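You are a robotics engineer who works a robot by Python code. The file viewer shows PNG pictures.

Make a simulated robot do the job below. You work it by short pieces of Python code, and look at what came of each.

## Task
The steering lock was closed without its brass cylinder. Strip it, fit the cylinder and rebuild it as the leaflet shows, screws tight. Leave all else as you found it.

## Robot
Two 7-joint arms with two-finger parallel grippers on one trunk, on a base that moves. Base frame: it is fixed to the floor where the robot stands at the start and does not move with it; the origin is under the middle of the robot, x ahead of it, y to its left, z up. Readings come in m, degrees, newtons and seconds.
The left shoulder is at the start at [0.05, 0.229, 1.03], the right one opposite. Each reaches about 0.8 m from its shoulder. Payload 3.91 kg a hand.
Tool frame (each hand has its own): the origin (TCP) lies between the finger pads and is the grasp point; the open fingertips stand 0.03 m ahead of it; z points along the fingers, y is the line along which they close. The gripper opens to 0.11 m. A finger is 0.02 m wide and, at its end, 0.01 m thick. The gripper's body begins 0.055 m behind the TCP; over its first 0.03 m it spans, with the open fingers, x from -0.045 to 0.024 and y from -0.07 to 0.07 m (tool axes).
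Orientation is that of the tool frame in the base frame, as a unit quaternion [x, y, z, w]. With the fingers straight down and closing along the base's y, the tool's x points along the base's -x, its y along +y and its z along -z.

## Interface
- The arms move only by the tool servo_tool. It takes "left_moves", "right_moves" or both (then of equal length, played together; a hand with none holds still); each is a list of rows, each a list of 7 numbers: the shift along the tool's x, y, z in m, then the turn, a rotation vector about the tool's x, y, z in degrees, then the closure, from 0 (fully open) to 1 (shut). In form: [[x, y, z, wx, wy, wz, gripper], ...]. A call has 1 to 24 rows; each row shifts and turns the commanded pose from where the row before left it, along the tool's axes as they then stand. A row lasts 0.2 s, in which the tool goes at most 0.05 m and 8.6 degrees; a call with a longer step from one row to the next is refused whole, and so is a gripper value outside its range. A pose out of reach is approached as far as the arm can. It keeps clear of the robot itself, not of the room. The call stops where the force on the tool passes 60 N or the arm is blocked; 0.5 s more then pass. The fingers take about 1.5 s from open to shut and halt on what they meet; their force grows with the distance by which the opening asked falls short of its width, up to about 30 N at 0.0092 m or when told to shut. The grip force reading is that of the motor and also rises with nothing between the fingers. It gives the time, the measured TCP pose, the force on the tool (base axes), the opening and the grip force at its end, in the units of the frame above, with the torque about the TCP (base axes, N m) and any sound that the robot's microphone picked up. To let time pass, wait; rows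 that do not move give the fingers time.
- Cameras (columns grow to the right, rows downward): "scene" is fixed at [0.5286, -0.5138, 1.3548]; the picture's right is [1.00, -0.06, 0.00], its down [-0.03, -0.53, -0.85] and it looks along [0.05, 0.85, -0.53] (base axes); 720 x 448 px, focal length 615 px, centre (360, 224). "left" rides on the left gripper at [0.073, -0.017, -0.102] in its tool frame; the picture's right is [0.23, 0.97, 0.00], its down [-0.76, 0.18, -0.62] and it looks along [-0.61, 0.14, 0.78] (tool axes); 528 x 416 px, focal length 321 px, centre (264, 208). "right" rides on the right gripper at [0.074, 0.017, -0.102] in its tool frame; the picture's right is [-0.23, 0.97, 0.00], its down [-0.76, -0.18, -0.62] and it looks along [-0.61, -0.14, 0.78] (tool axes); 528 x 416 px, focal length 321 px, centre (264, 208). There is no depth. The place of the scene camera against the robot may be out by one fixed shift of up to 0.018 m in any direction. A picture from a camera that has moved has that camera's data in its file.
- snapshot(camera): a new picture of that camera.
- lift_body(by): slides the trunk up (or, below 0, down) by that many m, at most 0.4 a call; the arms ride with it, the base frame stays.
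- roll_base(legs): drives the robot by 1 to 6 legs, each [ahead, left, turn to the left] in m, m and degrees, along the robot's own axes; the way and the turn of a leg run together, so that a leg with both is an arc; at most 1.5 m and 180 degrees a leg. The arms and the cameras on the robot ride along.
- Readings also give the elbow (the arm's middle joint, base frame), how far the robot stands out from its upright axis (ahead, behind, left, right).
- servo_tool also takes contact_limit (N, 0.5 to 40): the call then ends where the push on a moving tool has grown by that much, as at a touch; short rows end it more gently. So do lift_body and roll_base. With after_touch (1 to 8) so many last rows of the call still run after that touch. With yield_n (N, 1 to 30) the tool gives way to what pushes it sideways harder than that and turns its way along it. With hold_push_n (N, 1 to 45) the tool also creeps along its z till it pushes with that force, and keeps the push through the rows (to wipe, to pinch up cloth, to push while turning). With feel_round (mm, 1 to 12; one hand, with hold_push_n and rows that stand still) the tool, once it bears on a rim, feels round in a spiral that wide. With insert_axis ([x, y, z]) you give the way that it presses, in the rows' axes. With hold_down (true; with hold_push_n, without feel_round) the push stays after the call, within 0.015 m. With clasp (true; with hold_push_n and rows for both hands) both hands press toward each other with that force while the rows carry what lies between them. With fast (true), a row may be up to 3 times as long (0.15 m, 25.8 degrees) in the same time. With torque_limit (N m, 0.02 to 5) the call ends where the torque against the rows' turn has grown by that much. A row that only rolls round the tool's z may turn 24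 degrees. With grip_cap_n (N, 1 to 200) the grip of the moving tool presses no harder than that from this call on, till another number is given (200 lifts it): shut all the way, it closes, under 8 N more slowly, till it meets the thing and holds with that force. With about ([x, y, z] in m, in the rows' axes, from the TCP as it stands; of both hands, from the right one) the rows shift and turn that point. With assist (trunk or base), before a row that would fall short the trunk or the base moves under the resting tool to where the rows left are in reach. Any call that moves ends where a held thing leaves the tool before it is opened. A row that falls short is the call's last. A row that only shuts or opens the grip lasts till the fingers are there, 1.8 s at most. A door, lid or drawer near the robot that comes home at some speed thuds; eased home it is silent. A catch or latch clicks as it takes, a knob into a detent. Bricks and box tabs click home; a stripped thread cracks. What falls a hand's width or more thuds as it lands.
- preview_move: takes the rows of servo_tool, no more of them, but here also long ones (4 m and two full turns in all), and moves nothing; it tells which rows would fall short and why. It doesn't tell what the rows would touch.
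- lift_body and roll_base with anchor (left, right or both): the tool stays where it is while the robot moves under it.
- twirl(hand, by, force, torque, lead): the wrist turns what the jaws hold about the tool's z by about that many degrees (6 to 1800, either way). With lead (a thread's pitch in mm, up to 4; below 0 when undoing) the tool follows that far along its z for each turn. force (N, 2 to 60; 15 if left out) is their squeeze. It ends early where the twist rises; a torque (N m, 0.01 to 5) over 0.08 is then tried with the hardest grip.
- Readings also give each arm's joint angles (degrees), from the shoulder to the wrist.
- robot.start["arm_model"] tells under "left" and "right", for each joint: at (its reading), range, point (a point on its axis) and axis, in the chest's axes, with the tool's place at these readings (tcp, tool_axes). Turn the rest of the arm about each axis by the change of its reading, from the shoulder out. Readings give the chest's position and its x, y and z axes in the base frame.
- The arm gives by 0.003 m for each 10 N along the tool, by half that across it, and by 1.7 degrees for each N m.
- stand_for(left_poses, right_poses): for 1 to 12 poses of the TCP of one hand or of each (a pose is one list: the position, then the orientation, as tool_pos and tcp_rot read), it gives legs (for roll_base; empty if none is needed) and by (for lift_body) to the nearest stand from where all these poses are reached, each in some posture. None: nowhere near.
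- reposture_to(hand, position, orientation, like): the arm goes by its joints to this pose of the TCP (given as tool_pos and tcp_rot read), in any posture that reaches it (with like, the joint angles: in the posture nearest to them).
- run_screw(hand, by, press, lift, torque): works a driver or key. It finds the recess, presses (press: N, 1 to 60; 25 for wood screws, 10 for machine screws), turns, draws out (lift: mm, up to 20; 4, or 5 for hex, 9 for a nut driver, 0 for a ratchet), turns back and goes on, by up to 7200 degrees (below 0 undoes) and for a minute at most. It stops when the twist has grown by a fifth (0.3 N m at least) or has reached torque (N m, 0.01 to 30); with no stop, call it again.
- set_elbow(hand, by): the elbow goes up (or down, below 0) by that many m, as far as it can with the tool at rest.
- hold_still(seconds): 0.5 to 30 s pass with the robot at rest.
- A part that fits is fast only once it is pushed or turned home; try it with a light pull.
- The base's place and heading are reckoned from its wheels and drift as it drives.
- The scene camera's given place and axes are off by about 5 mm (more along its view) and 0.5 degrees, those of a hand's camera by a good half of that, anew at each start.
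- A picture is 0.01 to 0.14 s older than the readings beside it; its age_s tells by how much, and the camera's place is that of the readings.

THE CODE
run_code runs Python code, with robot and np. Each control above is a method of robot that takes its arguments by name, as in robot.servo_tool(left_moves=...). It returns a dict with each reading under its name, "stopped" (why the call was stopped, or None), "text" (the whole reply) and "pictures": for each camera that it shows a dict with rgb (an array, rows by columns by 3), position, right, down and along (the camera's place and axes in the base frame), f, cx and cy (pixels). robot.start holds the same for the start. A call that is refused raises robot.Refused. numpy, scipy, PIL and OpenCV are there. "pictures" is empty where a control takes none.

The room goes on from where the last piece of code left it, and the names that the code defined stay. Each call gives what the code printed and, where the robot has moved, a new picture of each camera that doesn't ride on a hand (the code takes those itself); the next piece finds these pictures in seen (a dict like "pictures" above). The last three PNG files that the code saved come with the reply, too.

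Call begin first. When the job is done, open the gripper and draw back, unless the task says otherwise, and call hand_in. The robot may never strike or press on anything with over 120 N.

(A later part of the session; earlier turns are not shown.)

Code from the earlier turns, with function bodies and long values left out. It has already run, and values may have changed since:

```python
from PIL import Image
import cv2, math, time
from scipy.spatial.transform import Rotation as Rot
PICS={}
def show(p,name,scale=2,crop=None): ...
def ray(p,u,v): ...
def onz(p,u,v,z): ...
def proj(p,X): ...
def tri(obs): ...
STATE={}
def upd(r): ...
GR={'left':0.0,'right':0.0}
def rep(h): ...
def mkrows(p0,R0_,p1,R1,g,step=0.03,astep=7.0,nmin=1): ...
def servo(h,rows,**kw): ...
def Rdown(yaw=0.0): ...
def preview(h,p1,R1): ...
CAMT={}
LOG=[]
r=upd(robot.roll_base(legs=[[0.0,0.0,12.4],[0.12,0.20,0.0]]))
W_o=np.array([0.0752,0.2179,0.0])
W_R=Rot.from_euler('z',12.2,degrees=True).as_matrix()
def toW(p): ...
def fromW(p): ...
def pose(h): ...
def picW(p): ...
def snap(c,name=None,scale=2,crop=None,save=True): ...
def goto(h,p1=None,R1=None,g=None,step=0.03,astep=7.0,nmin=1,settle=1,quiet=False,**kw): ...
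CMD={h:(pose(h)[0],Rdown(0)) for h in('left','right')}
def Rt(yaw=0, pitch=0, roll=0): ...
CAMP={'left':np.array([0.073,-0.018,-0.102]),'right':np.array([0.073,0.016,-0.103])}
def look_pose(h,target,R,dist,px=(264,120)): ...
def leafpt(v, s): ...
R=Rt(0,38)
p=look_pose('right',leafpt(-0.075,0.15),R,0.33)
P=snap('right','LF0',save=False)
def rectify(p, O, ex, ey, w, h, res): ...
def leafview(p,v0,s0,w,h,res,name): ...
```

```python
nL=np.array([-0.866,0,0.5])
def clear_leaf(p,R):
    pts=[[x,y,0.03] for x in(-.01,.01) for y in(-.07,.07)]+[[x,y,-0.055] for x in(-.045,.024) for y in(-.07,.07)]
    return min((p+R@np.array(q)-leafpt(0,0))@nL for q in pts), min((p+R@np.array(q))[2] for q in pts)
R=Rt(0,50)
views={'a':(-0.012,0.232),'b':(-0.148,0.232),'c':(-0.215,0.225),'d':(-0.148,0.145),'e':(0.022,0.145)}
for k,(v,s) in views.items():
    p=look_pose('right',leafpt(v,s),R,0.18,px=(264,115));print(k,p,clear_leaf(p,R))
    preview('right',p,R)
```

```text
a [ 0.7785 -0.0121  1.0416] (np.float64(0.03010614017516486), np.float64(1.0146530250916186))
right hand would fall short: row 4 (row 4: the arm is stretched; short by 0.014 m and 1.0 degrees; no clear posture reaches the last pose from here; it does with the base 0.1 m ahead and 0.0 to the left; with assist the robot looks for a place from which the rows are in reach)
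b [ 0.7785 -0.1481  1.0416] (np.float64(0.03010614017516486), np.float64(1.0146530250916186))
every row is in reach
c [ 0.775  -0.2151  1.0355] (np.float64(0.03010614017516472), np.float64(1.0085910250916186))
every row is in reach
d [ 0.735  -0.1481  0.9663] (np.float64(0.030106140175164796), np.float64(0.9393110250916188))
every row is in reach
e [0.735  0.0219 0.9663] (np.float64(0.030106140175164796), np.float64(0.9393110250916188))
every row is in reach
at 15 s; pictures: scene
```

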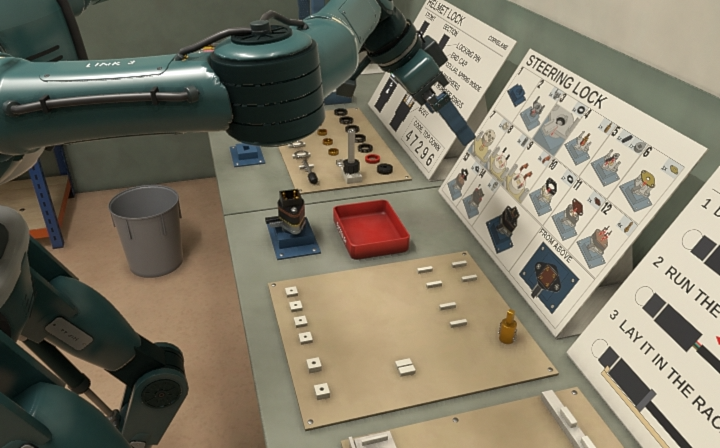

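```python
for k,(v,s),RR in [('a',(-0.012,0.228),Rt(10,56)),('b',(-0.148,0.232),Rt(0,52)),('c',(-0.215,0.228),Rt(0,52))]:
    p=look_pose('right',leafpt(v,s),RR,0.185,px=(264,110));print(k,p,clear_leaf(p,RR))
    if clear_leaf(p,RR)[0]<0.018: p=p+nL*(0.018-clear_leaf(p,RR)[0])
    goto('right',p,RR)
    P=snap('right','LF'+k,save=False)
    leafview(P,v+0.075,s+0.055,0.15,0.10,0.00011,'lf'+k)
```

```text
a [ 0.7685 -0.0215  1.0368] (np.float64(0.02694150865699467), np.float64(1.0117528209635054))
right at [ 0.7665 -0.0215  1.0355] err mm [-2.  -0.  -1.3] deg [0.16 0.1  0.08] F [ 0.  -0.4 -0.3] open 0.1097 gf 0.0 J [88.0, 0.3, -92.1, 36.8, -124.6, 39.7, -136.0] []
b [ 0.7728 -0.1482  1.0439] (np.float64(0.036337676732037846), np.float64(1.0175492752270832))
right at [ 0.7715 -0.1469  1.0443] err mm [-1.3  1.3  0.4] deg [-0.12  0.12  0.13] F [-0.7 -0.5  0.1] open 0.1097 gf 0.0 J [90.1, 14.1, -92.4, 45.1, -122.4, 46.2, -134.7] []
c [ 0.7708 -0.2152  1.0404] (np.float64(0.03633767673203789), np.float64(1.0140852752270832))
right at [ 0.7701 -0.2149  1.041 ] err mm [-0.8  0.3  0.6] deg [-0.07  0.11  0.28] F [ 1.1 -0.1 -0.6] open 0.1097 gf 0.1 J [89.6, 22.8, -91.8, 49.1, -119.3, 43.6, -140.3] []
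at 19 s; pictures: scene, lfa.png, lfb.png, lfc.png
```

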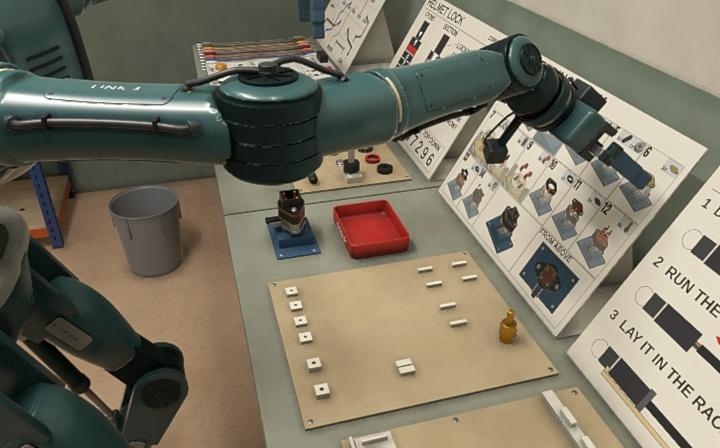

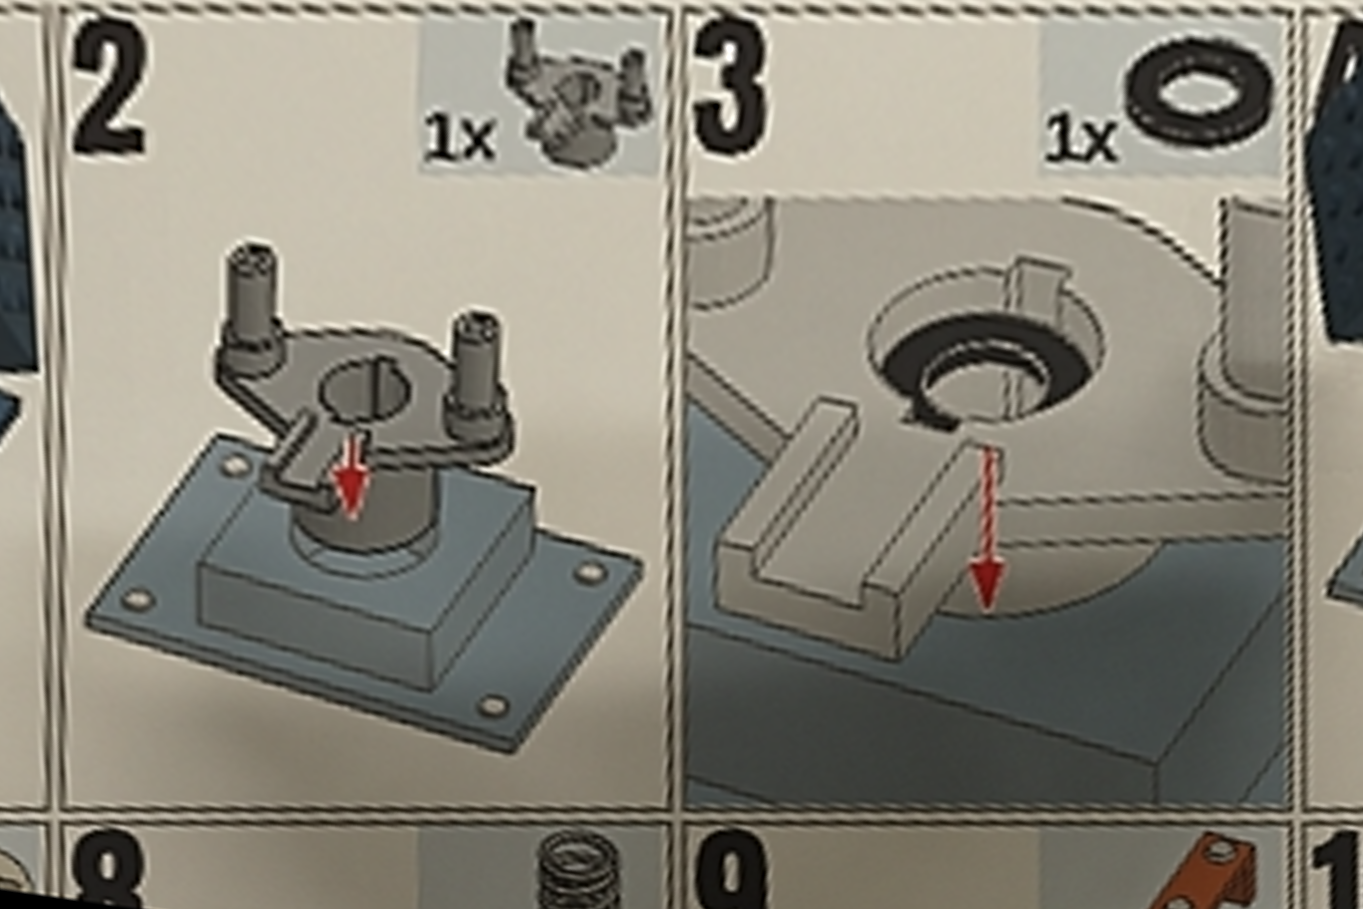

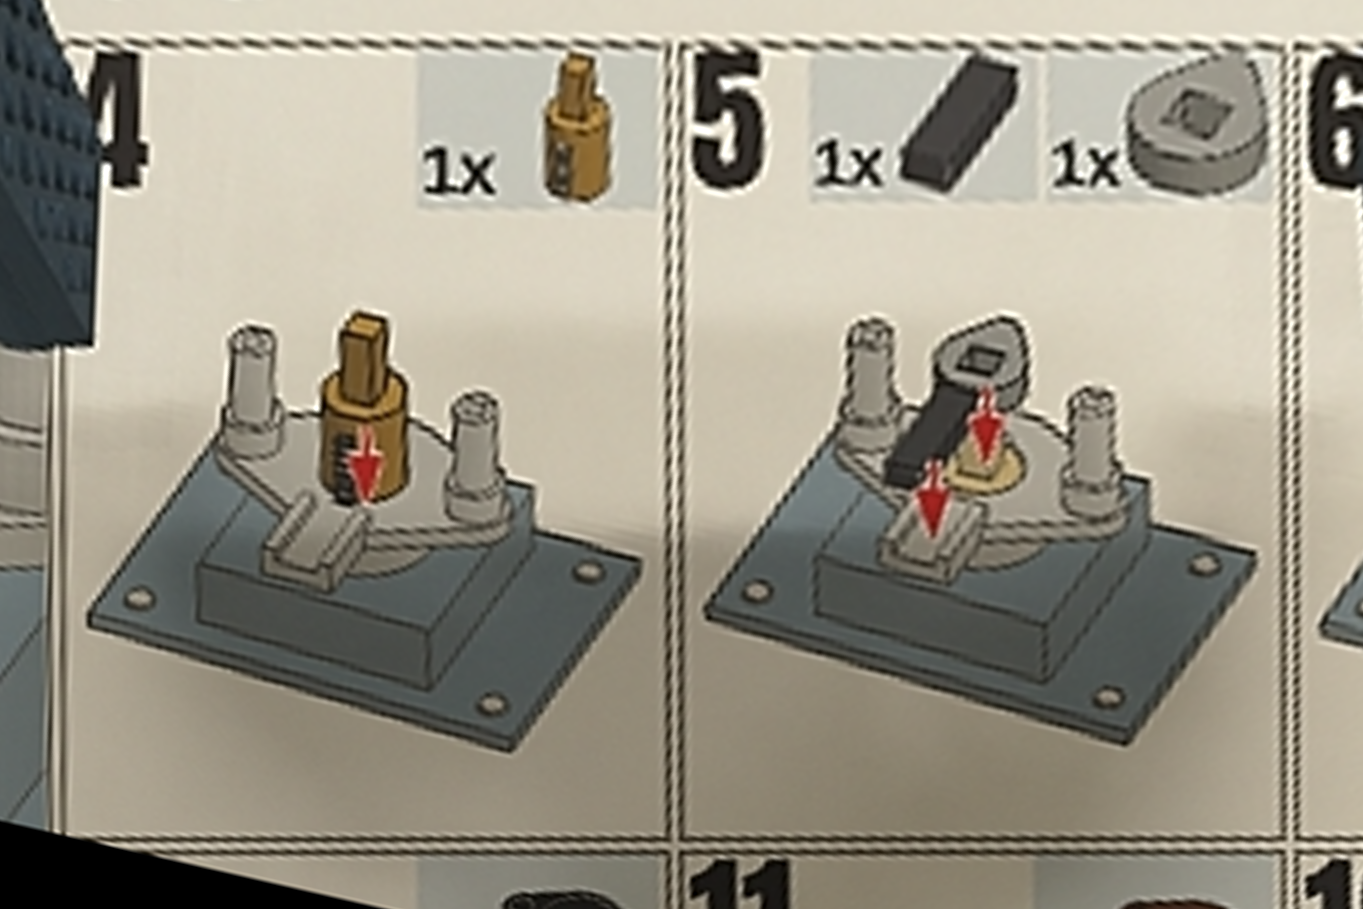

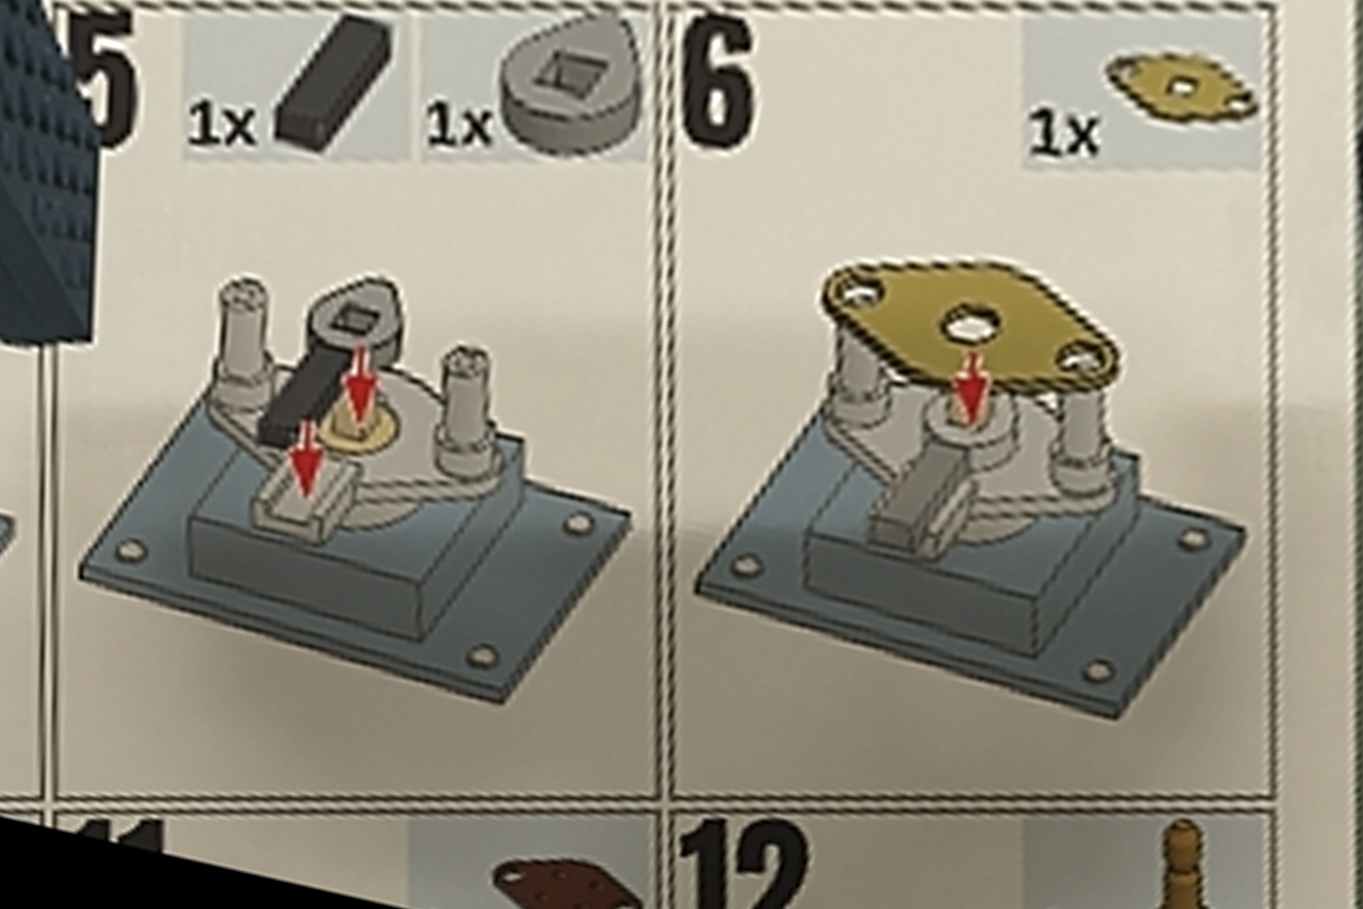

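```python
def leafshots(lst,w=0.15):
  for k,(v,s),RR in lst:
    p=look_pose('right',leafpt(v,s),RR,0.18,px=(264,115));print(k,p,clear_leaf(p,RR))
    if clear_leaf(p,RR)[0]<0.018: p=p+nL*(0.018-clear_leaf(p,RR)[0])
    goto('right',p,RR)
    P=snap('right','LF'+k,save=False)
    leafview(P,v+w/2,s+0.05,w,0.10,0.00011,'lf'+k)
leafshots([('d',(-0.215,0.148),Rt(0,52)),('e',(-0.08,0.148),Rt(0,52)),('f',(0.056,0.148),Rt(8,54))])
```

```text
d [ 0.7349 -0.2151  0.9673] (np.float64(0.030853789680335926), np.float64(0.9409220239806152))
right at [ 0.7328 -0.2147  0.9668] err mm [-2.1  0.4 -0.5] deg [-0.12  0.12  0.13] F [-0.3 -0.1  0.5] open 0.1097 gf 0.0 J [83.7, 29.3, -95.2, 62.8, -132.7, 41.4, -124.2] []
e [ 0.7349 -0.0801  0.9673] (np.float64(0.030853789680335926), np.float64(0.9409220239806152))
right at [ 0.7334 -0.0795  0.9678] err mm [-1.6  0.6  0.5] deg [-0.07  0.11  0.02] F [ 0.1 -1.   0.7] open 0.1097 gf 0.0 J [83.4, 10.8, -95.2, 53.7, -137.6, 48.6, -115.4] []
f [0.7339 0.0493 0.9656] (np.float64(0.022971525884995604), np.float64(0.9399133923261889))
right at [0.7315 0.0491 0.9643] err mm [-2.4 -0.2 -1.3] deg [0.11 0.08 0.16] F [ 0.7 -0.1 -0.3] open 0.1097 gf 0.1 J [81.7, -9.3, -95.2, 32.8, -135.1, 41.4, -122.1] []
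at 23 s; pictures: scene, lfd.png, lfe.png, lff.png
```

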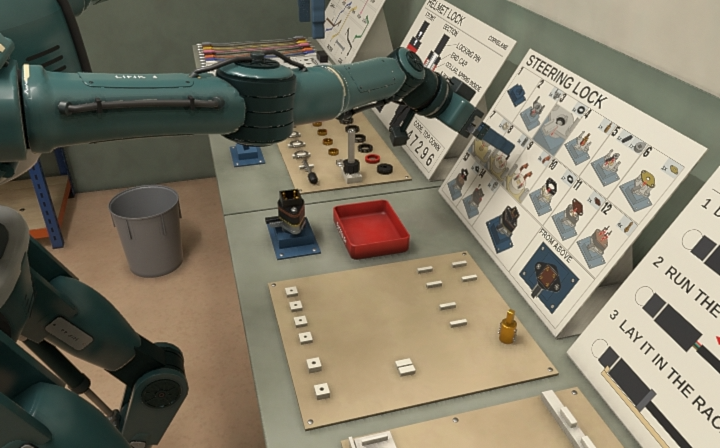

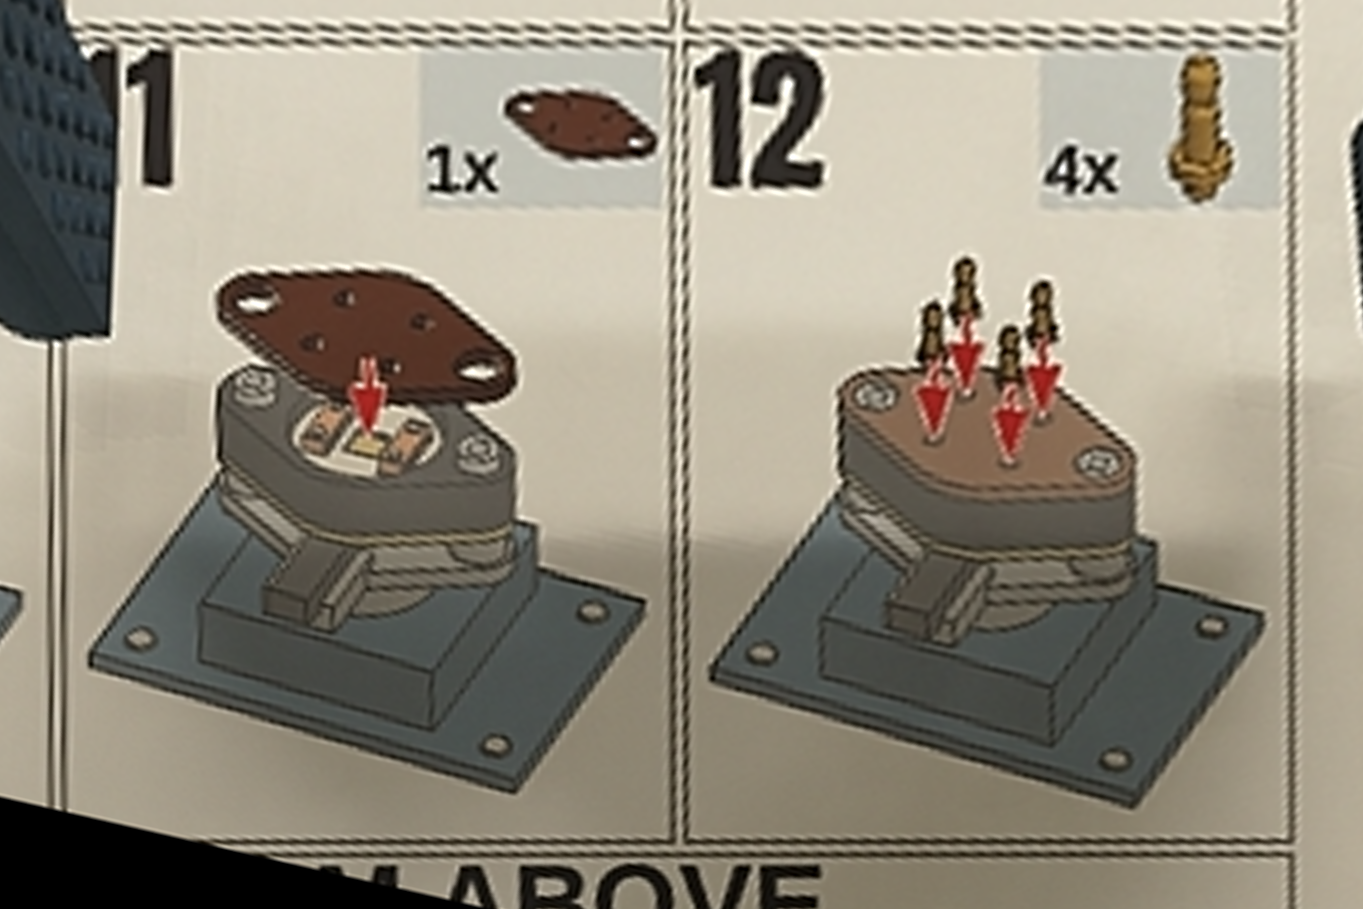

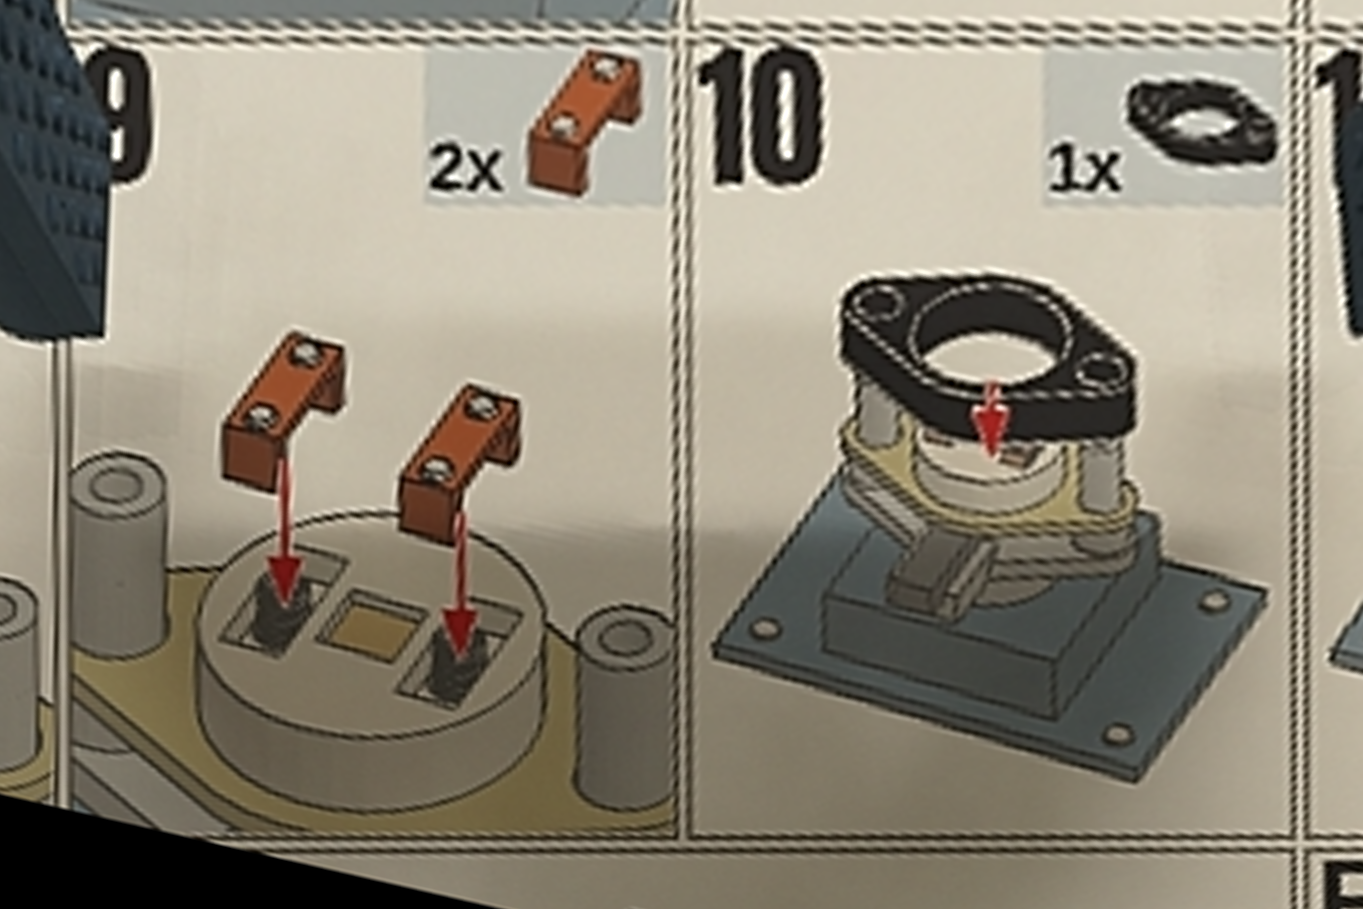

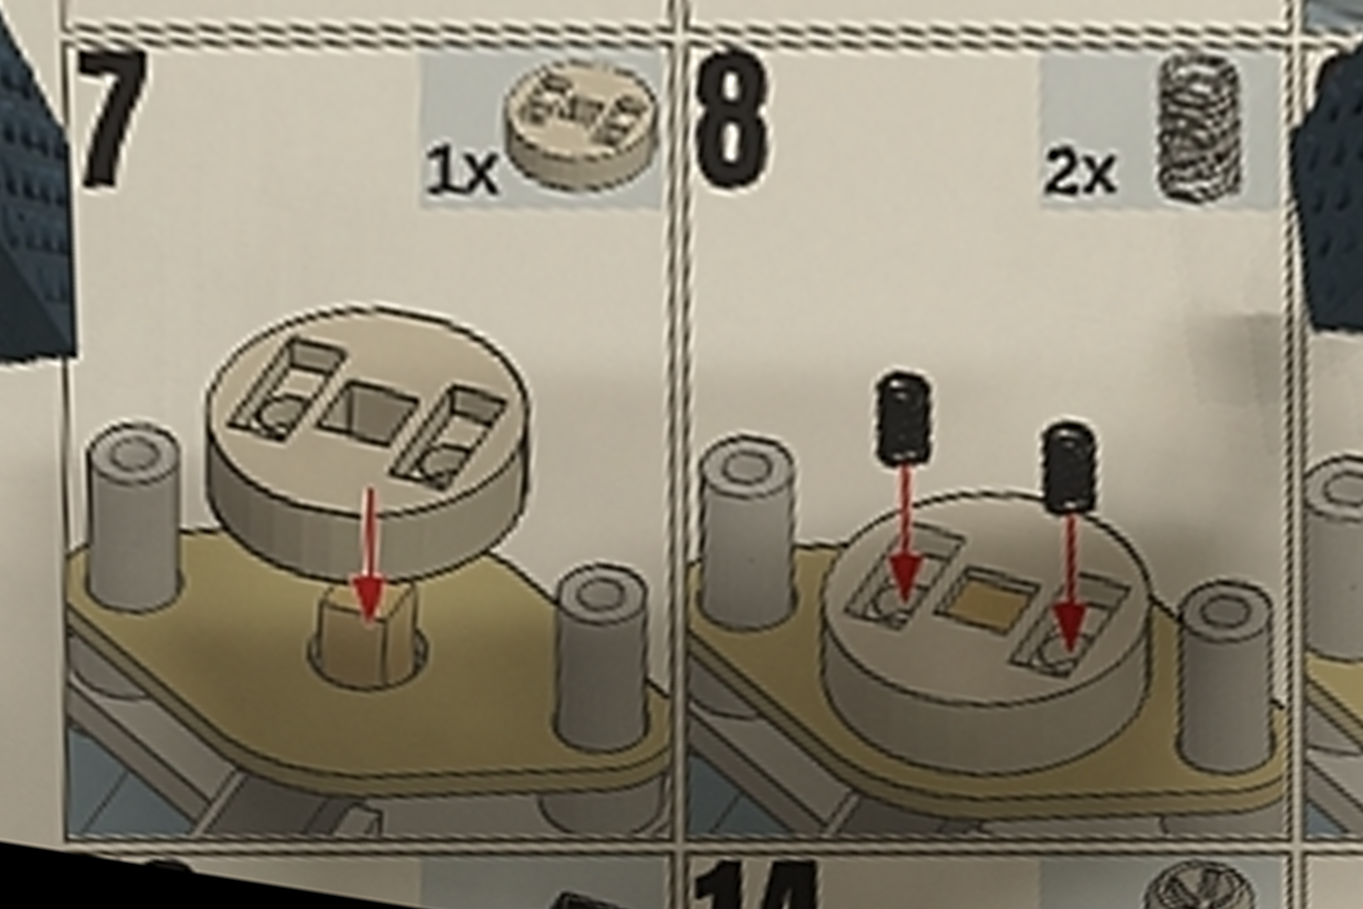

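```python
leafshots([('g',(0.056,0.06),Rt(6,42)),('h',(-0.08,0.06),Rt(0,42)),('i',(-0.215,0.06),Rt(0,42))])
```

```text
g [0.6995 0.052  0.8984] (np.float64(0.020367036007134322), np.float64(0.8694090997548425))
right at [0.698  0.0537 0.8971] err mm [-1.5  1.7 -1.3] deg [0.03 0.2  0.06] F [ 1.  -0.7  0. ] open 0.1097 gf 0.0 J [77.0, -12.5, -94.0, 28.4, -127.3, 47.1, -128.5] []
h [ 0.6993 -0.0801  0.8984] (np.float64(0.02675851745889479), np.float64(0.8694090997548425))
right at [ 0.6983 -0.0788  0.8995] err mm [-1.   1.3  1.1] deg [ 0.02 -0.19 -0.14] F [-0.8  0.3  1. ] open 0.1097 gf 0.1 J [78.3, 11.7, -94.6, 55.7, -132.9, 51.7, -118.1] []
i [ 0.6993 -0.2151  0.8984] (np.float64(0.02675851745889479), np.float64(0.8694090997548425))
right at [ 0.6988 -0.2142  0.8972] err mm [-0.5  0.9 -1.2] deg [ 0.02 -0.19 -0.14] F [0.5 0.7 0. ] open 0.1097 gf 0.1 J [78.4, 30.0, -94.6, 64.3, -127.7, 44.9, -127.6] []
at 27 s; pictures: scene, lfg.png, lfh.png, lfi.png
```

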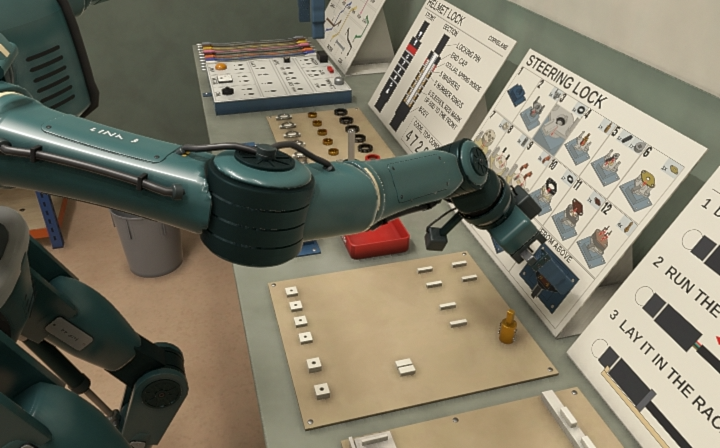

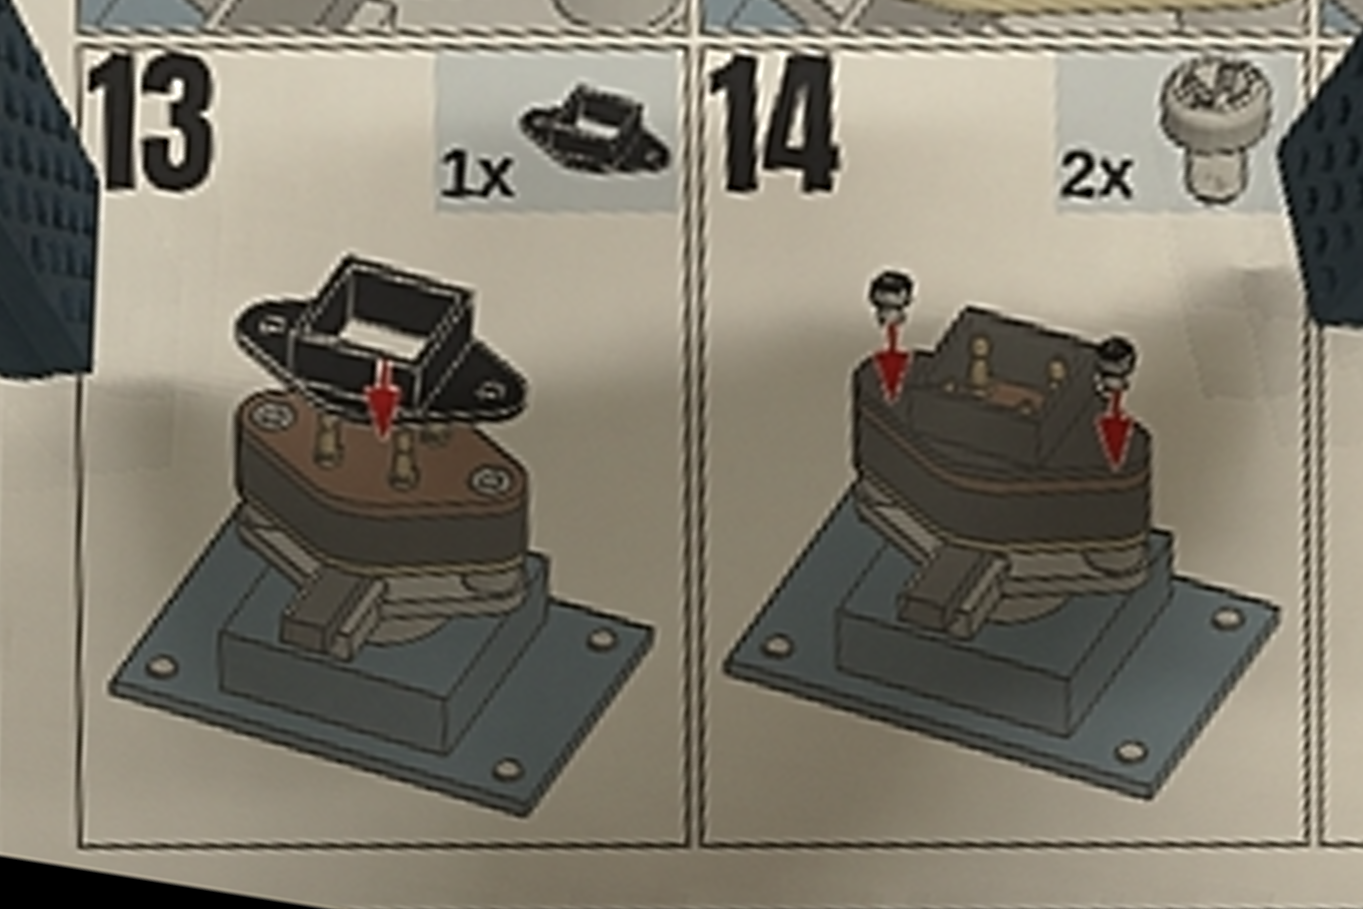

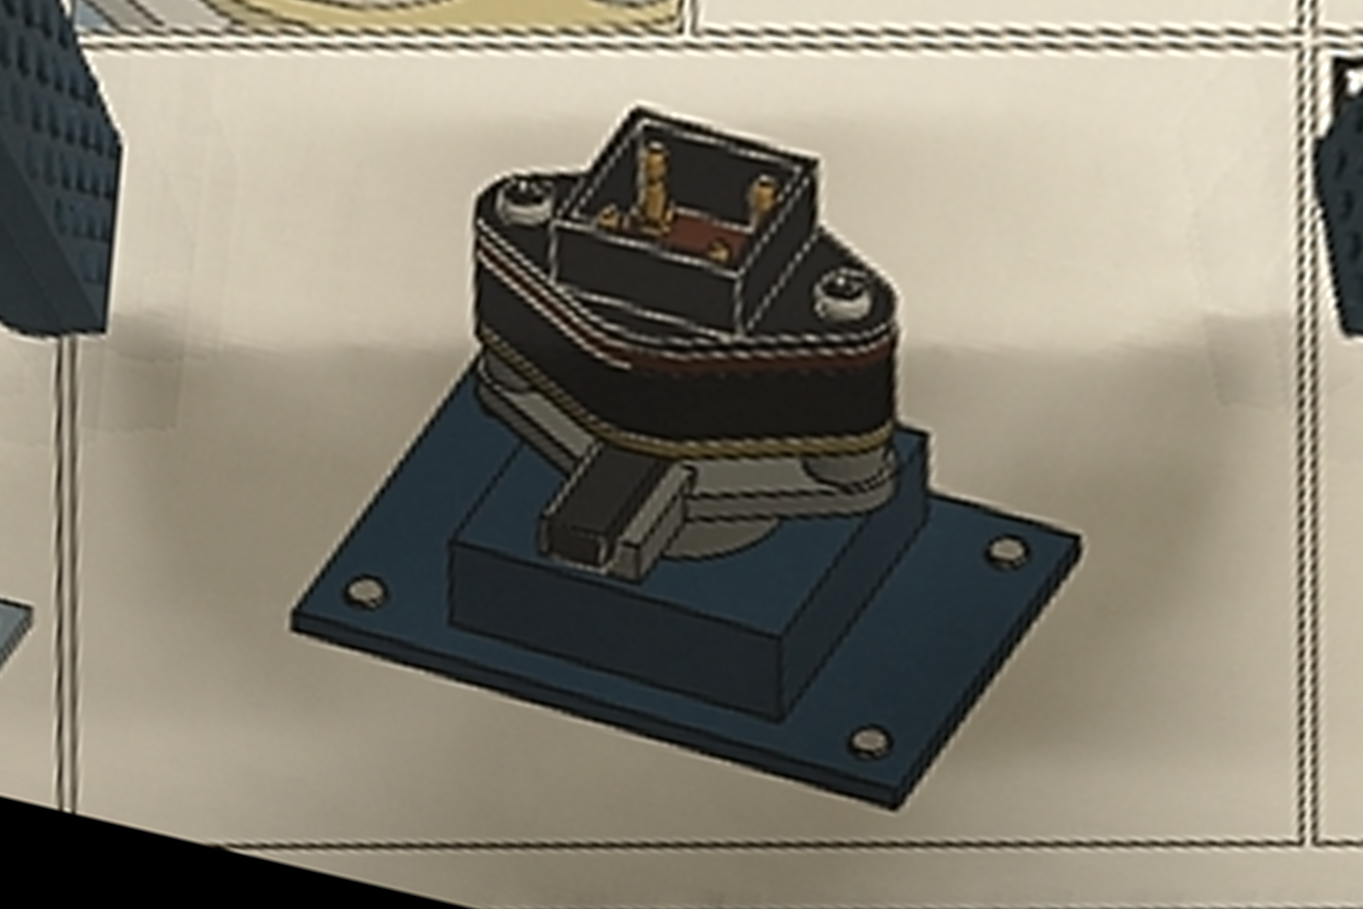

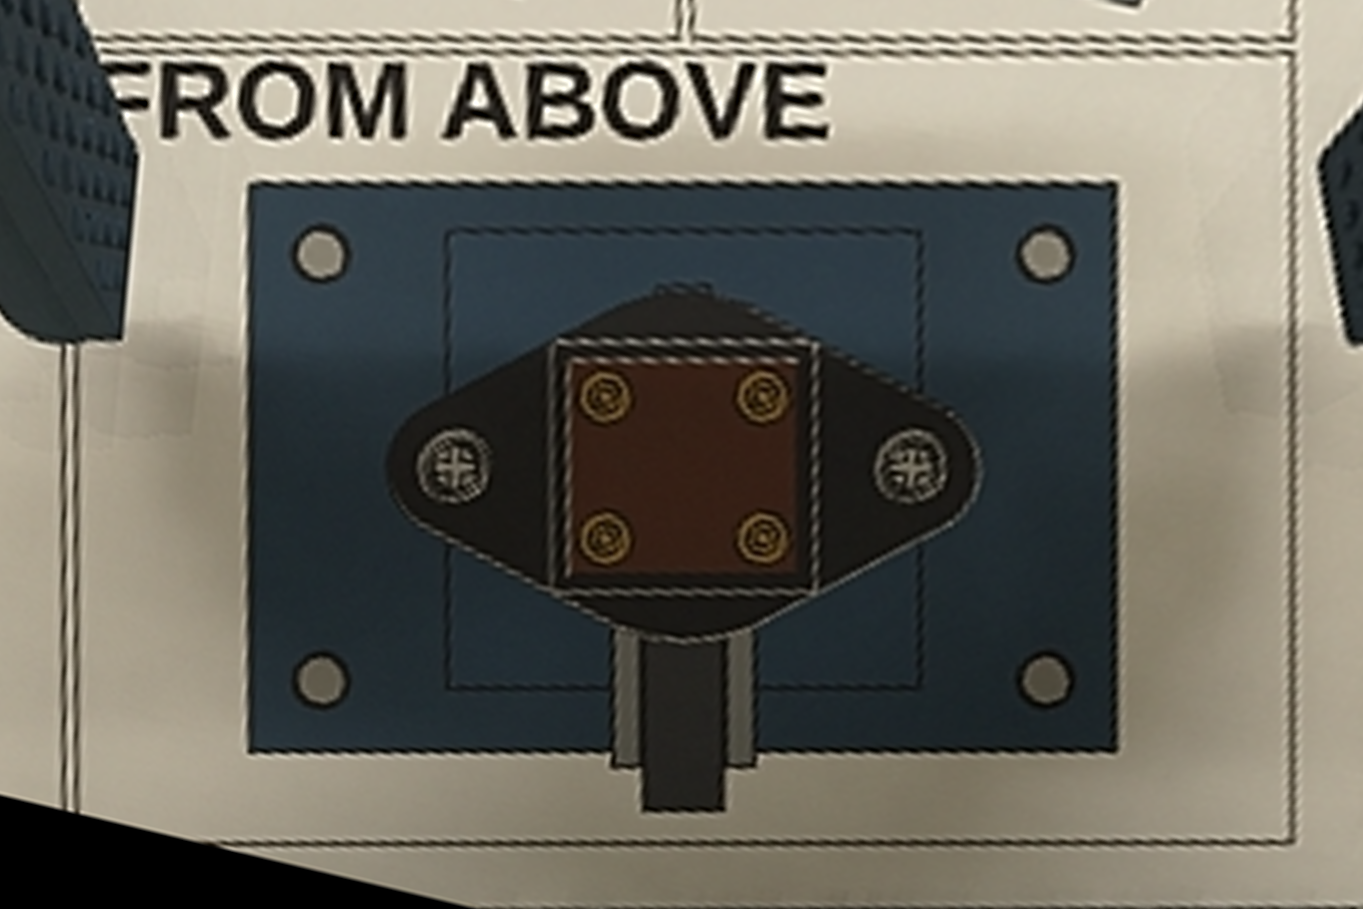

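```python
goto('right',[0.62,-0.22,0.98],Rt(0,15))
goto('right',[0.60,-0.28,0.92],Rt(0,0))
snap('right','C0')
lock=toW([0.4725,0.349,0.875]);print(lock)
goto('right',[0.50,-0.15,1.0],Rt(0,0))
goto('right',[lock[0],lock[1],0.96],Rt(0,0))
snap('right','K0')
```

```text
right at [ 0.6187 -0.2203  0.9789] err mm [-1.3 -0.3 -1.1] deg [-0.1  -0.24 -0.17] F [-0.2  0.6 -0.3] open 0.1097 gf 0.2 J [89.7, 33.9, -90.6, 71.0, -99.4, 77.0, -141.6] []
right at [ 0.5996 -0.2792  0.9192] err mm [-0.4  0.8 -0.8] deg [ 0.14  0.22 -0.15] F [ 0.5 -0.5  0. ] open 0.1097 gf 0.1 J [84.3, 33.4, -91.2, 57.0, -91.3, 83.8, -156.3] []
[0.416  0.0442 0.875 ]
right at [ 0.4981 -0.1501  0.998 ] err mm [-1.9 -0.1 -2. ] deg [ 0.11 -0.01 -0.03] F [ 1.3 -0.2  0.7] open 0.1097 gf 0.1 J [91.3, 34.7, -88.4, 91.0, -88.9, 92.3, -123.6] []
right at [0.4136 0.0461 0.9599] err mm [-2.4  2.  -0.1] deg [ 0.13  0.1  -0.14] F [ 0.4  0.1 -0.5] open 0.1097 gf 0.1 J [87.4, 7.7, -90.5, 90.8, -92.6, 89.2, -96.8] []
at 34 s; pictures: scene, C0.png, K0.png
```

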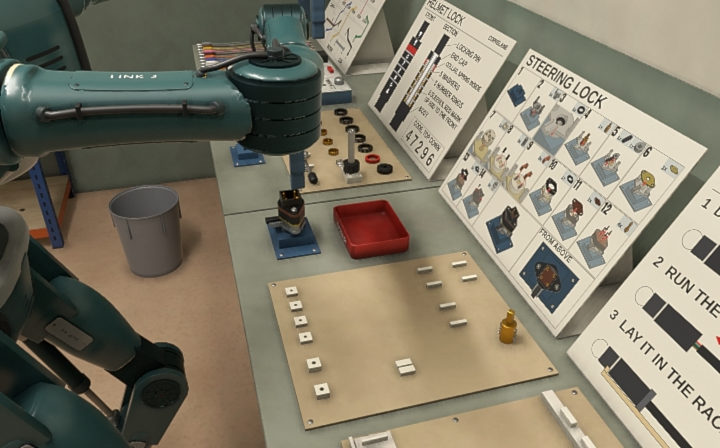

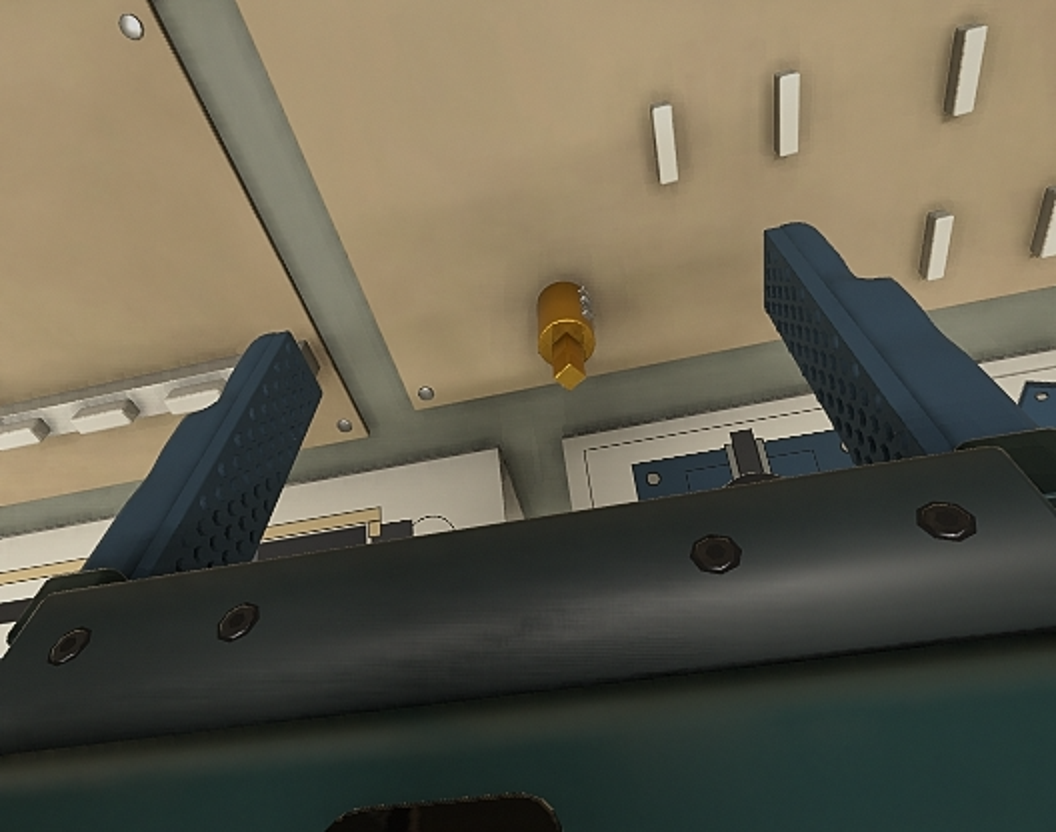

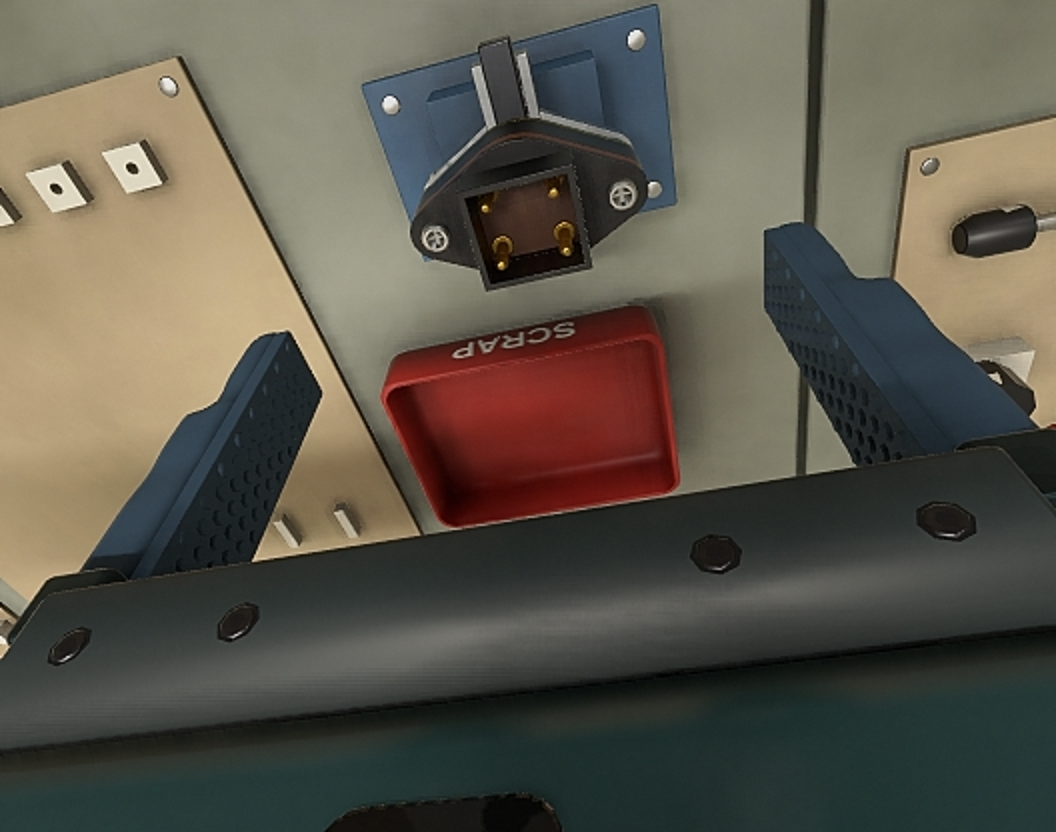

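```python
CAL=[]
lst=[((0.416,0.044,0.96),(0,0,0)),((0.446,0.044,0.96),(0,0,0)),((0.446,0.014,0.96),(0,0,0)),((0.416,0.014,0.96),(0,0,0)),((0.416,0.044,0.96),(0,0,0)),
((0.416,0.044,0.935),(0,0,0)),((0.416,0.044,1.0),(0,0,0)),((0.416,0.03,0.95),(45,0,0)),((0.416,0.03,0.95),(0,0,0)),((0.416,0.03,0.95),(-45,0,0)),((0.416,0.03,0.95),(-90,0,0)),((0.416,0.03,0.95),(-135,0,0)),((0.416,0.03,0.95),(-180,0,0)),
((0.416,0.03,0.96),(-90,-15,0)),((0.416,0.03,0.96),(0,0,15)),((0.39,0.03,0.96),(0,20,0)),((0.416,0.044,0.96),(0,0,0))]
for i,(p,e) in enumerate(lst):
    goto('right',p,Rt(*e),quiet=True,settle=2)
    CAL.append(snap('right','cal%d'%i,save=False))
    print(i,((CAL[-1]['meas'][0]-CAL[-1]['cmd'][0])*1000).round(1),(1000*CAL[-1]['cmd'][1].T@(CAL[-1]['position']-CAL[-1]['cmd'][0])).round(1),STATE['right_joint angles'],STATE['chest position'])
def sheet(ps,name,cols=4,crop=(0,0,528,300),scale=1.0):
    ims=[cv2.resize(np.ascontiguousarray(p['rgb'][crop[1]:crop[3],crop[0]:crop[2]]),None,fx=scale,fy=scale,interpolation=cv2.INTER_CUBIC) for p in ps]
    while len(ims)%cols: ims.append(ims[0]*0)
    Image.fromarray(np.vstack([np.hstack(ims[i:i+cols]) for i in range(0,len(ims),cols)])).save(name+'.png')
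sheet(CAL[5:17],'sheet',3)
```

```text
0 [-2.4  2.2  0.1] [  75.1   18.  -102.1] [87.4, 7.7, -90.4, 90.9, -92.6, 89.1, -96.9] [0.0755, 0.2187, 1.1691]
1 [-1.7  1.5 -1.4] [  75.2   18.7 -102.2] [87.4, 6.5, -90.3, 83.9, -92.5, 89.0, -102.7] [0.0754, 0.2186, 1.1691]
2 [-0.4  0.4 -1.8] [  74.2   16.3 -102.5] [87.4, 12.1, -90.4, 88.8, -92.5, 88.9, -103.3] [0.0755, 0.2184, 1.1691]
3 [-1.3  1.2 -0.7] [  73.2   17.9 -101. ] [87.3, 13.4, -90.5, 95.8, -92.8, 89.0, -97.6] [0.0755, 0.2187, 1.1691]
4 [-1.3  1.3 -1.1] [  74.7   17.3 -101.6] [87.3, 7.8, -90.4, 90.9, -92.7, 89.1, -96.9] [0.0755, 0.2189, 1.1691]
5 [-0.5  2.  -1. ] [  74.1   18.5 -101.9] [85.0, 7.6, -92.4, 90.3, -95.0, 86.9, -97.1] [0.0753, 0.2186, 1.1691]
6 [-0.4  1.  -0.9] [  74.4   18.1 -102.3] [90.9, 7.7, -87.4, 90.8, -89.1, 92.6, -96.9] [0.0756, 0.2187, 1.1691]
7 [-0.5  1.   0.2] [  73.2   17.6 -101.9] [86.6, 10.3, -91.3, 92.8, -93.4, 88.1, -142.5] [0.0755, 0.2187, 1.1691]
8 [-0.5  0.8  0.2] [  74.4   16.6 -102.8] [85.9, 10.3, -90.5, 92.9, -94.1, 88.8, -97.5] [0.0755, 0.2187, 1.1691]
9 [-0.6  0.7  0.2] [  73.1   16.5 -102.4] [85.2, 10.3, -90.4, 92.8, -94.7, 89.0, -52.3] [0.0736, 0.2181, 1.1729]
10 [-0.5  0.7  0. ] [  74.5   17.1 -102.2] [84.3, 10.3, -89.3, 92.8, -95.7, 89.9, -7.7] [0.0736, 0.2181, 1.1729]
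11 [-0.5  0.7  0.3] [  72.9   17.4 -102.4] [83.1, 10.3, -87.9, 92.9, -96.7, 91.1, 37.3] [0.0736, 0.2181, 1.1729]
12 [-0.6  0.6  0.3] [  73.9   17.6 -102.4] [81.7, 10.3, -86.3, 93.0, -98.1, 92.4, 82.2] [0.0736, 0.2181, 1.1729]
13 [-0.7  2.3 -0.9] [  73.6   16.3 -101.5] [80.9, 19.0, -84.8, 100.0, -95.6, 78.8, -9.8] [0.0736, 0.218, 1.1729]
14 [-0.7  0.1 -0.1] [  74.8   16.1 -102.4] [82.5, 19.3, -86.5, 100.3, -94.4, 77.1, -99.8] [0.0736, 0.218, 1.1729]
15 [0.9 0.1 0.2] [  74.4   16.  -104.5] [90.1, 11.0, -96.2, 111.0, -111.9, 87.7, -78.6] [0.0737, 0.2178, 1.1729]
16 [-2.5  1.4  1.5] [  73.9   17.4 -103.4] [87.0, 7.7, -90.5, 90.8, -92.9, 89.1, -96.9] [0.0736, 0.2181, 1.1729]
at 60 s; pictures: scene, sheet.png
```

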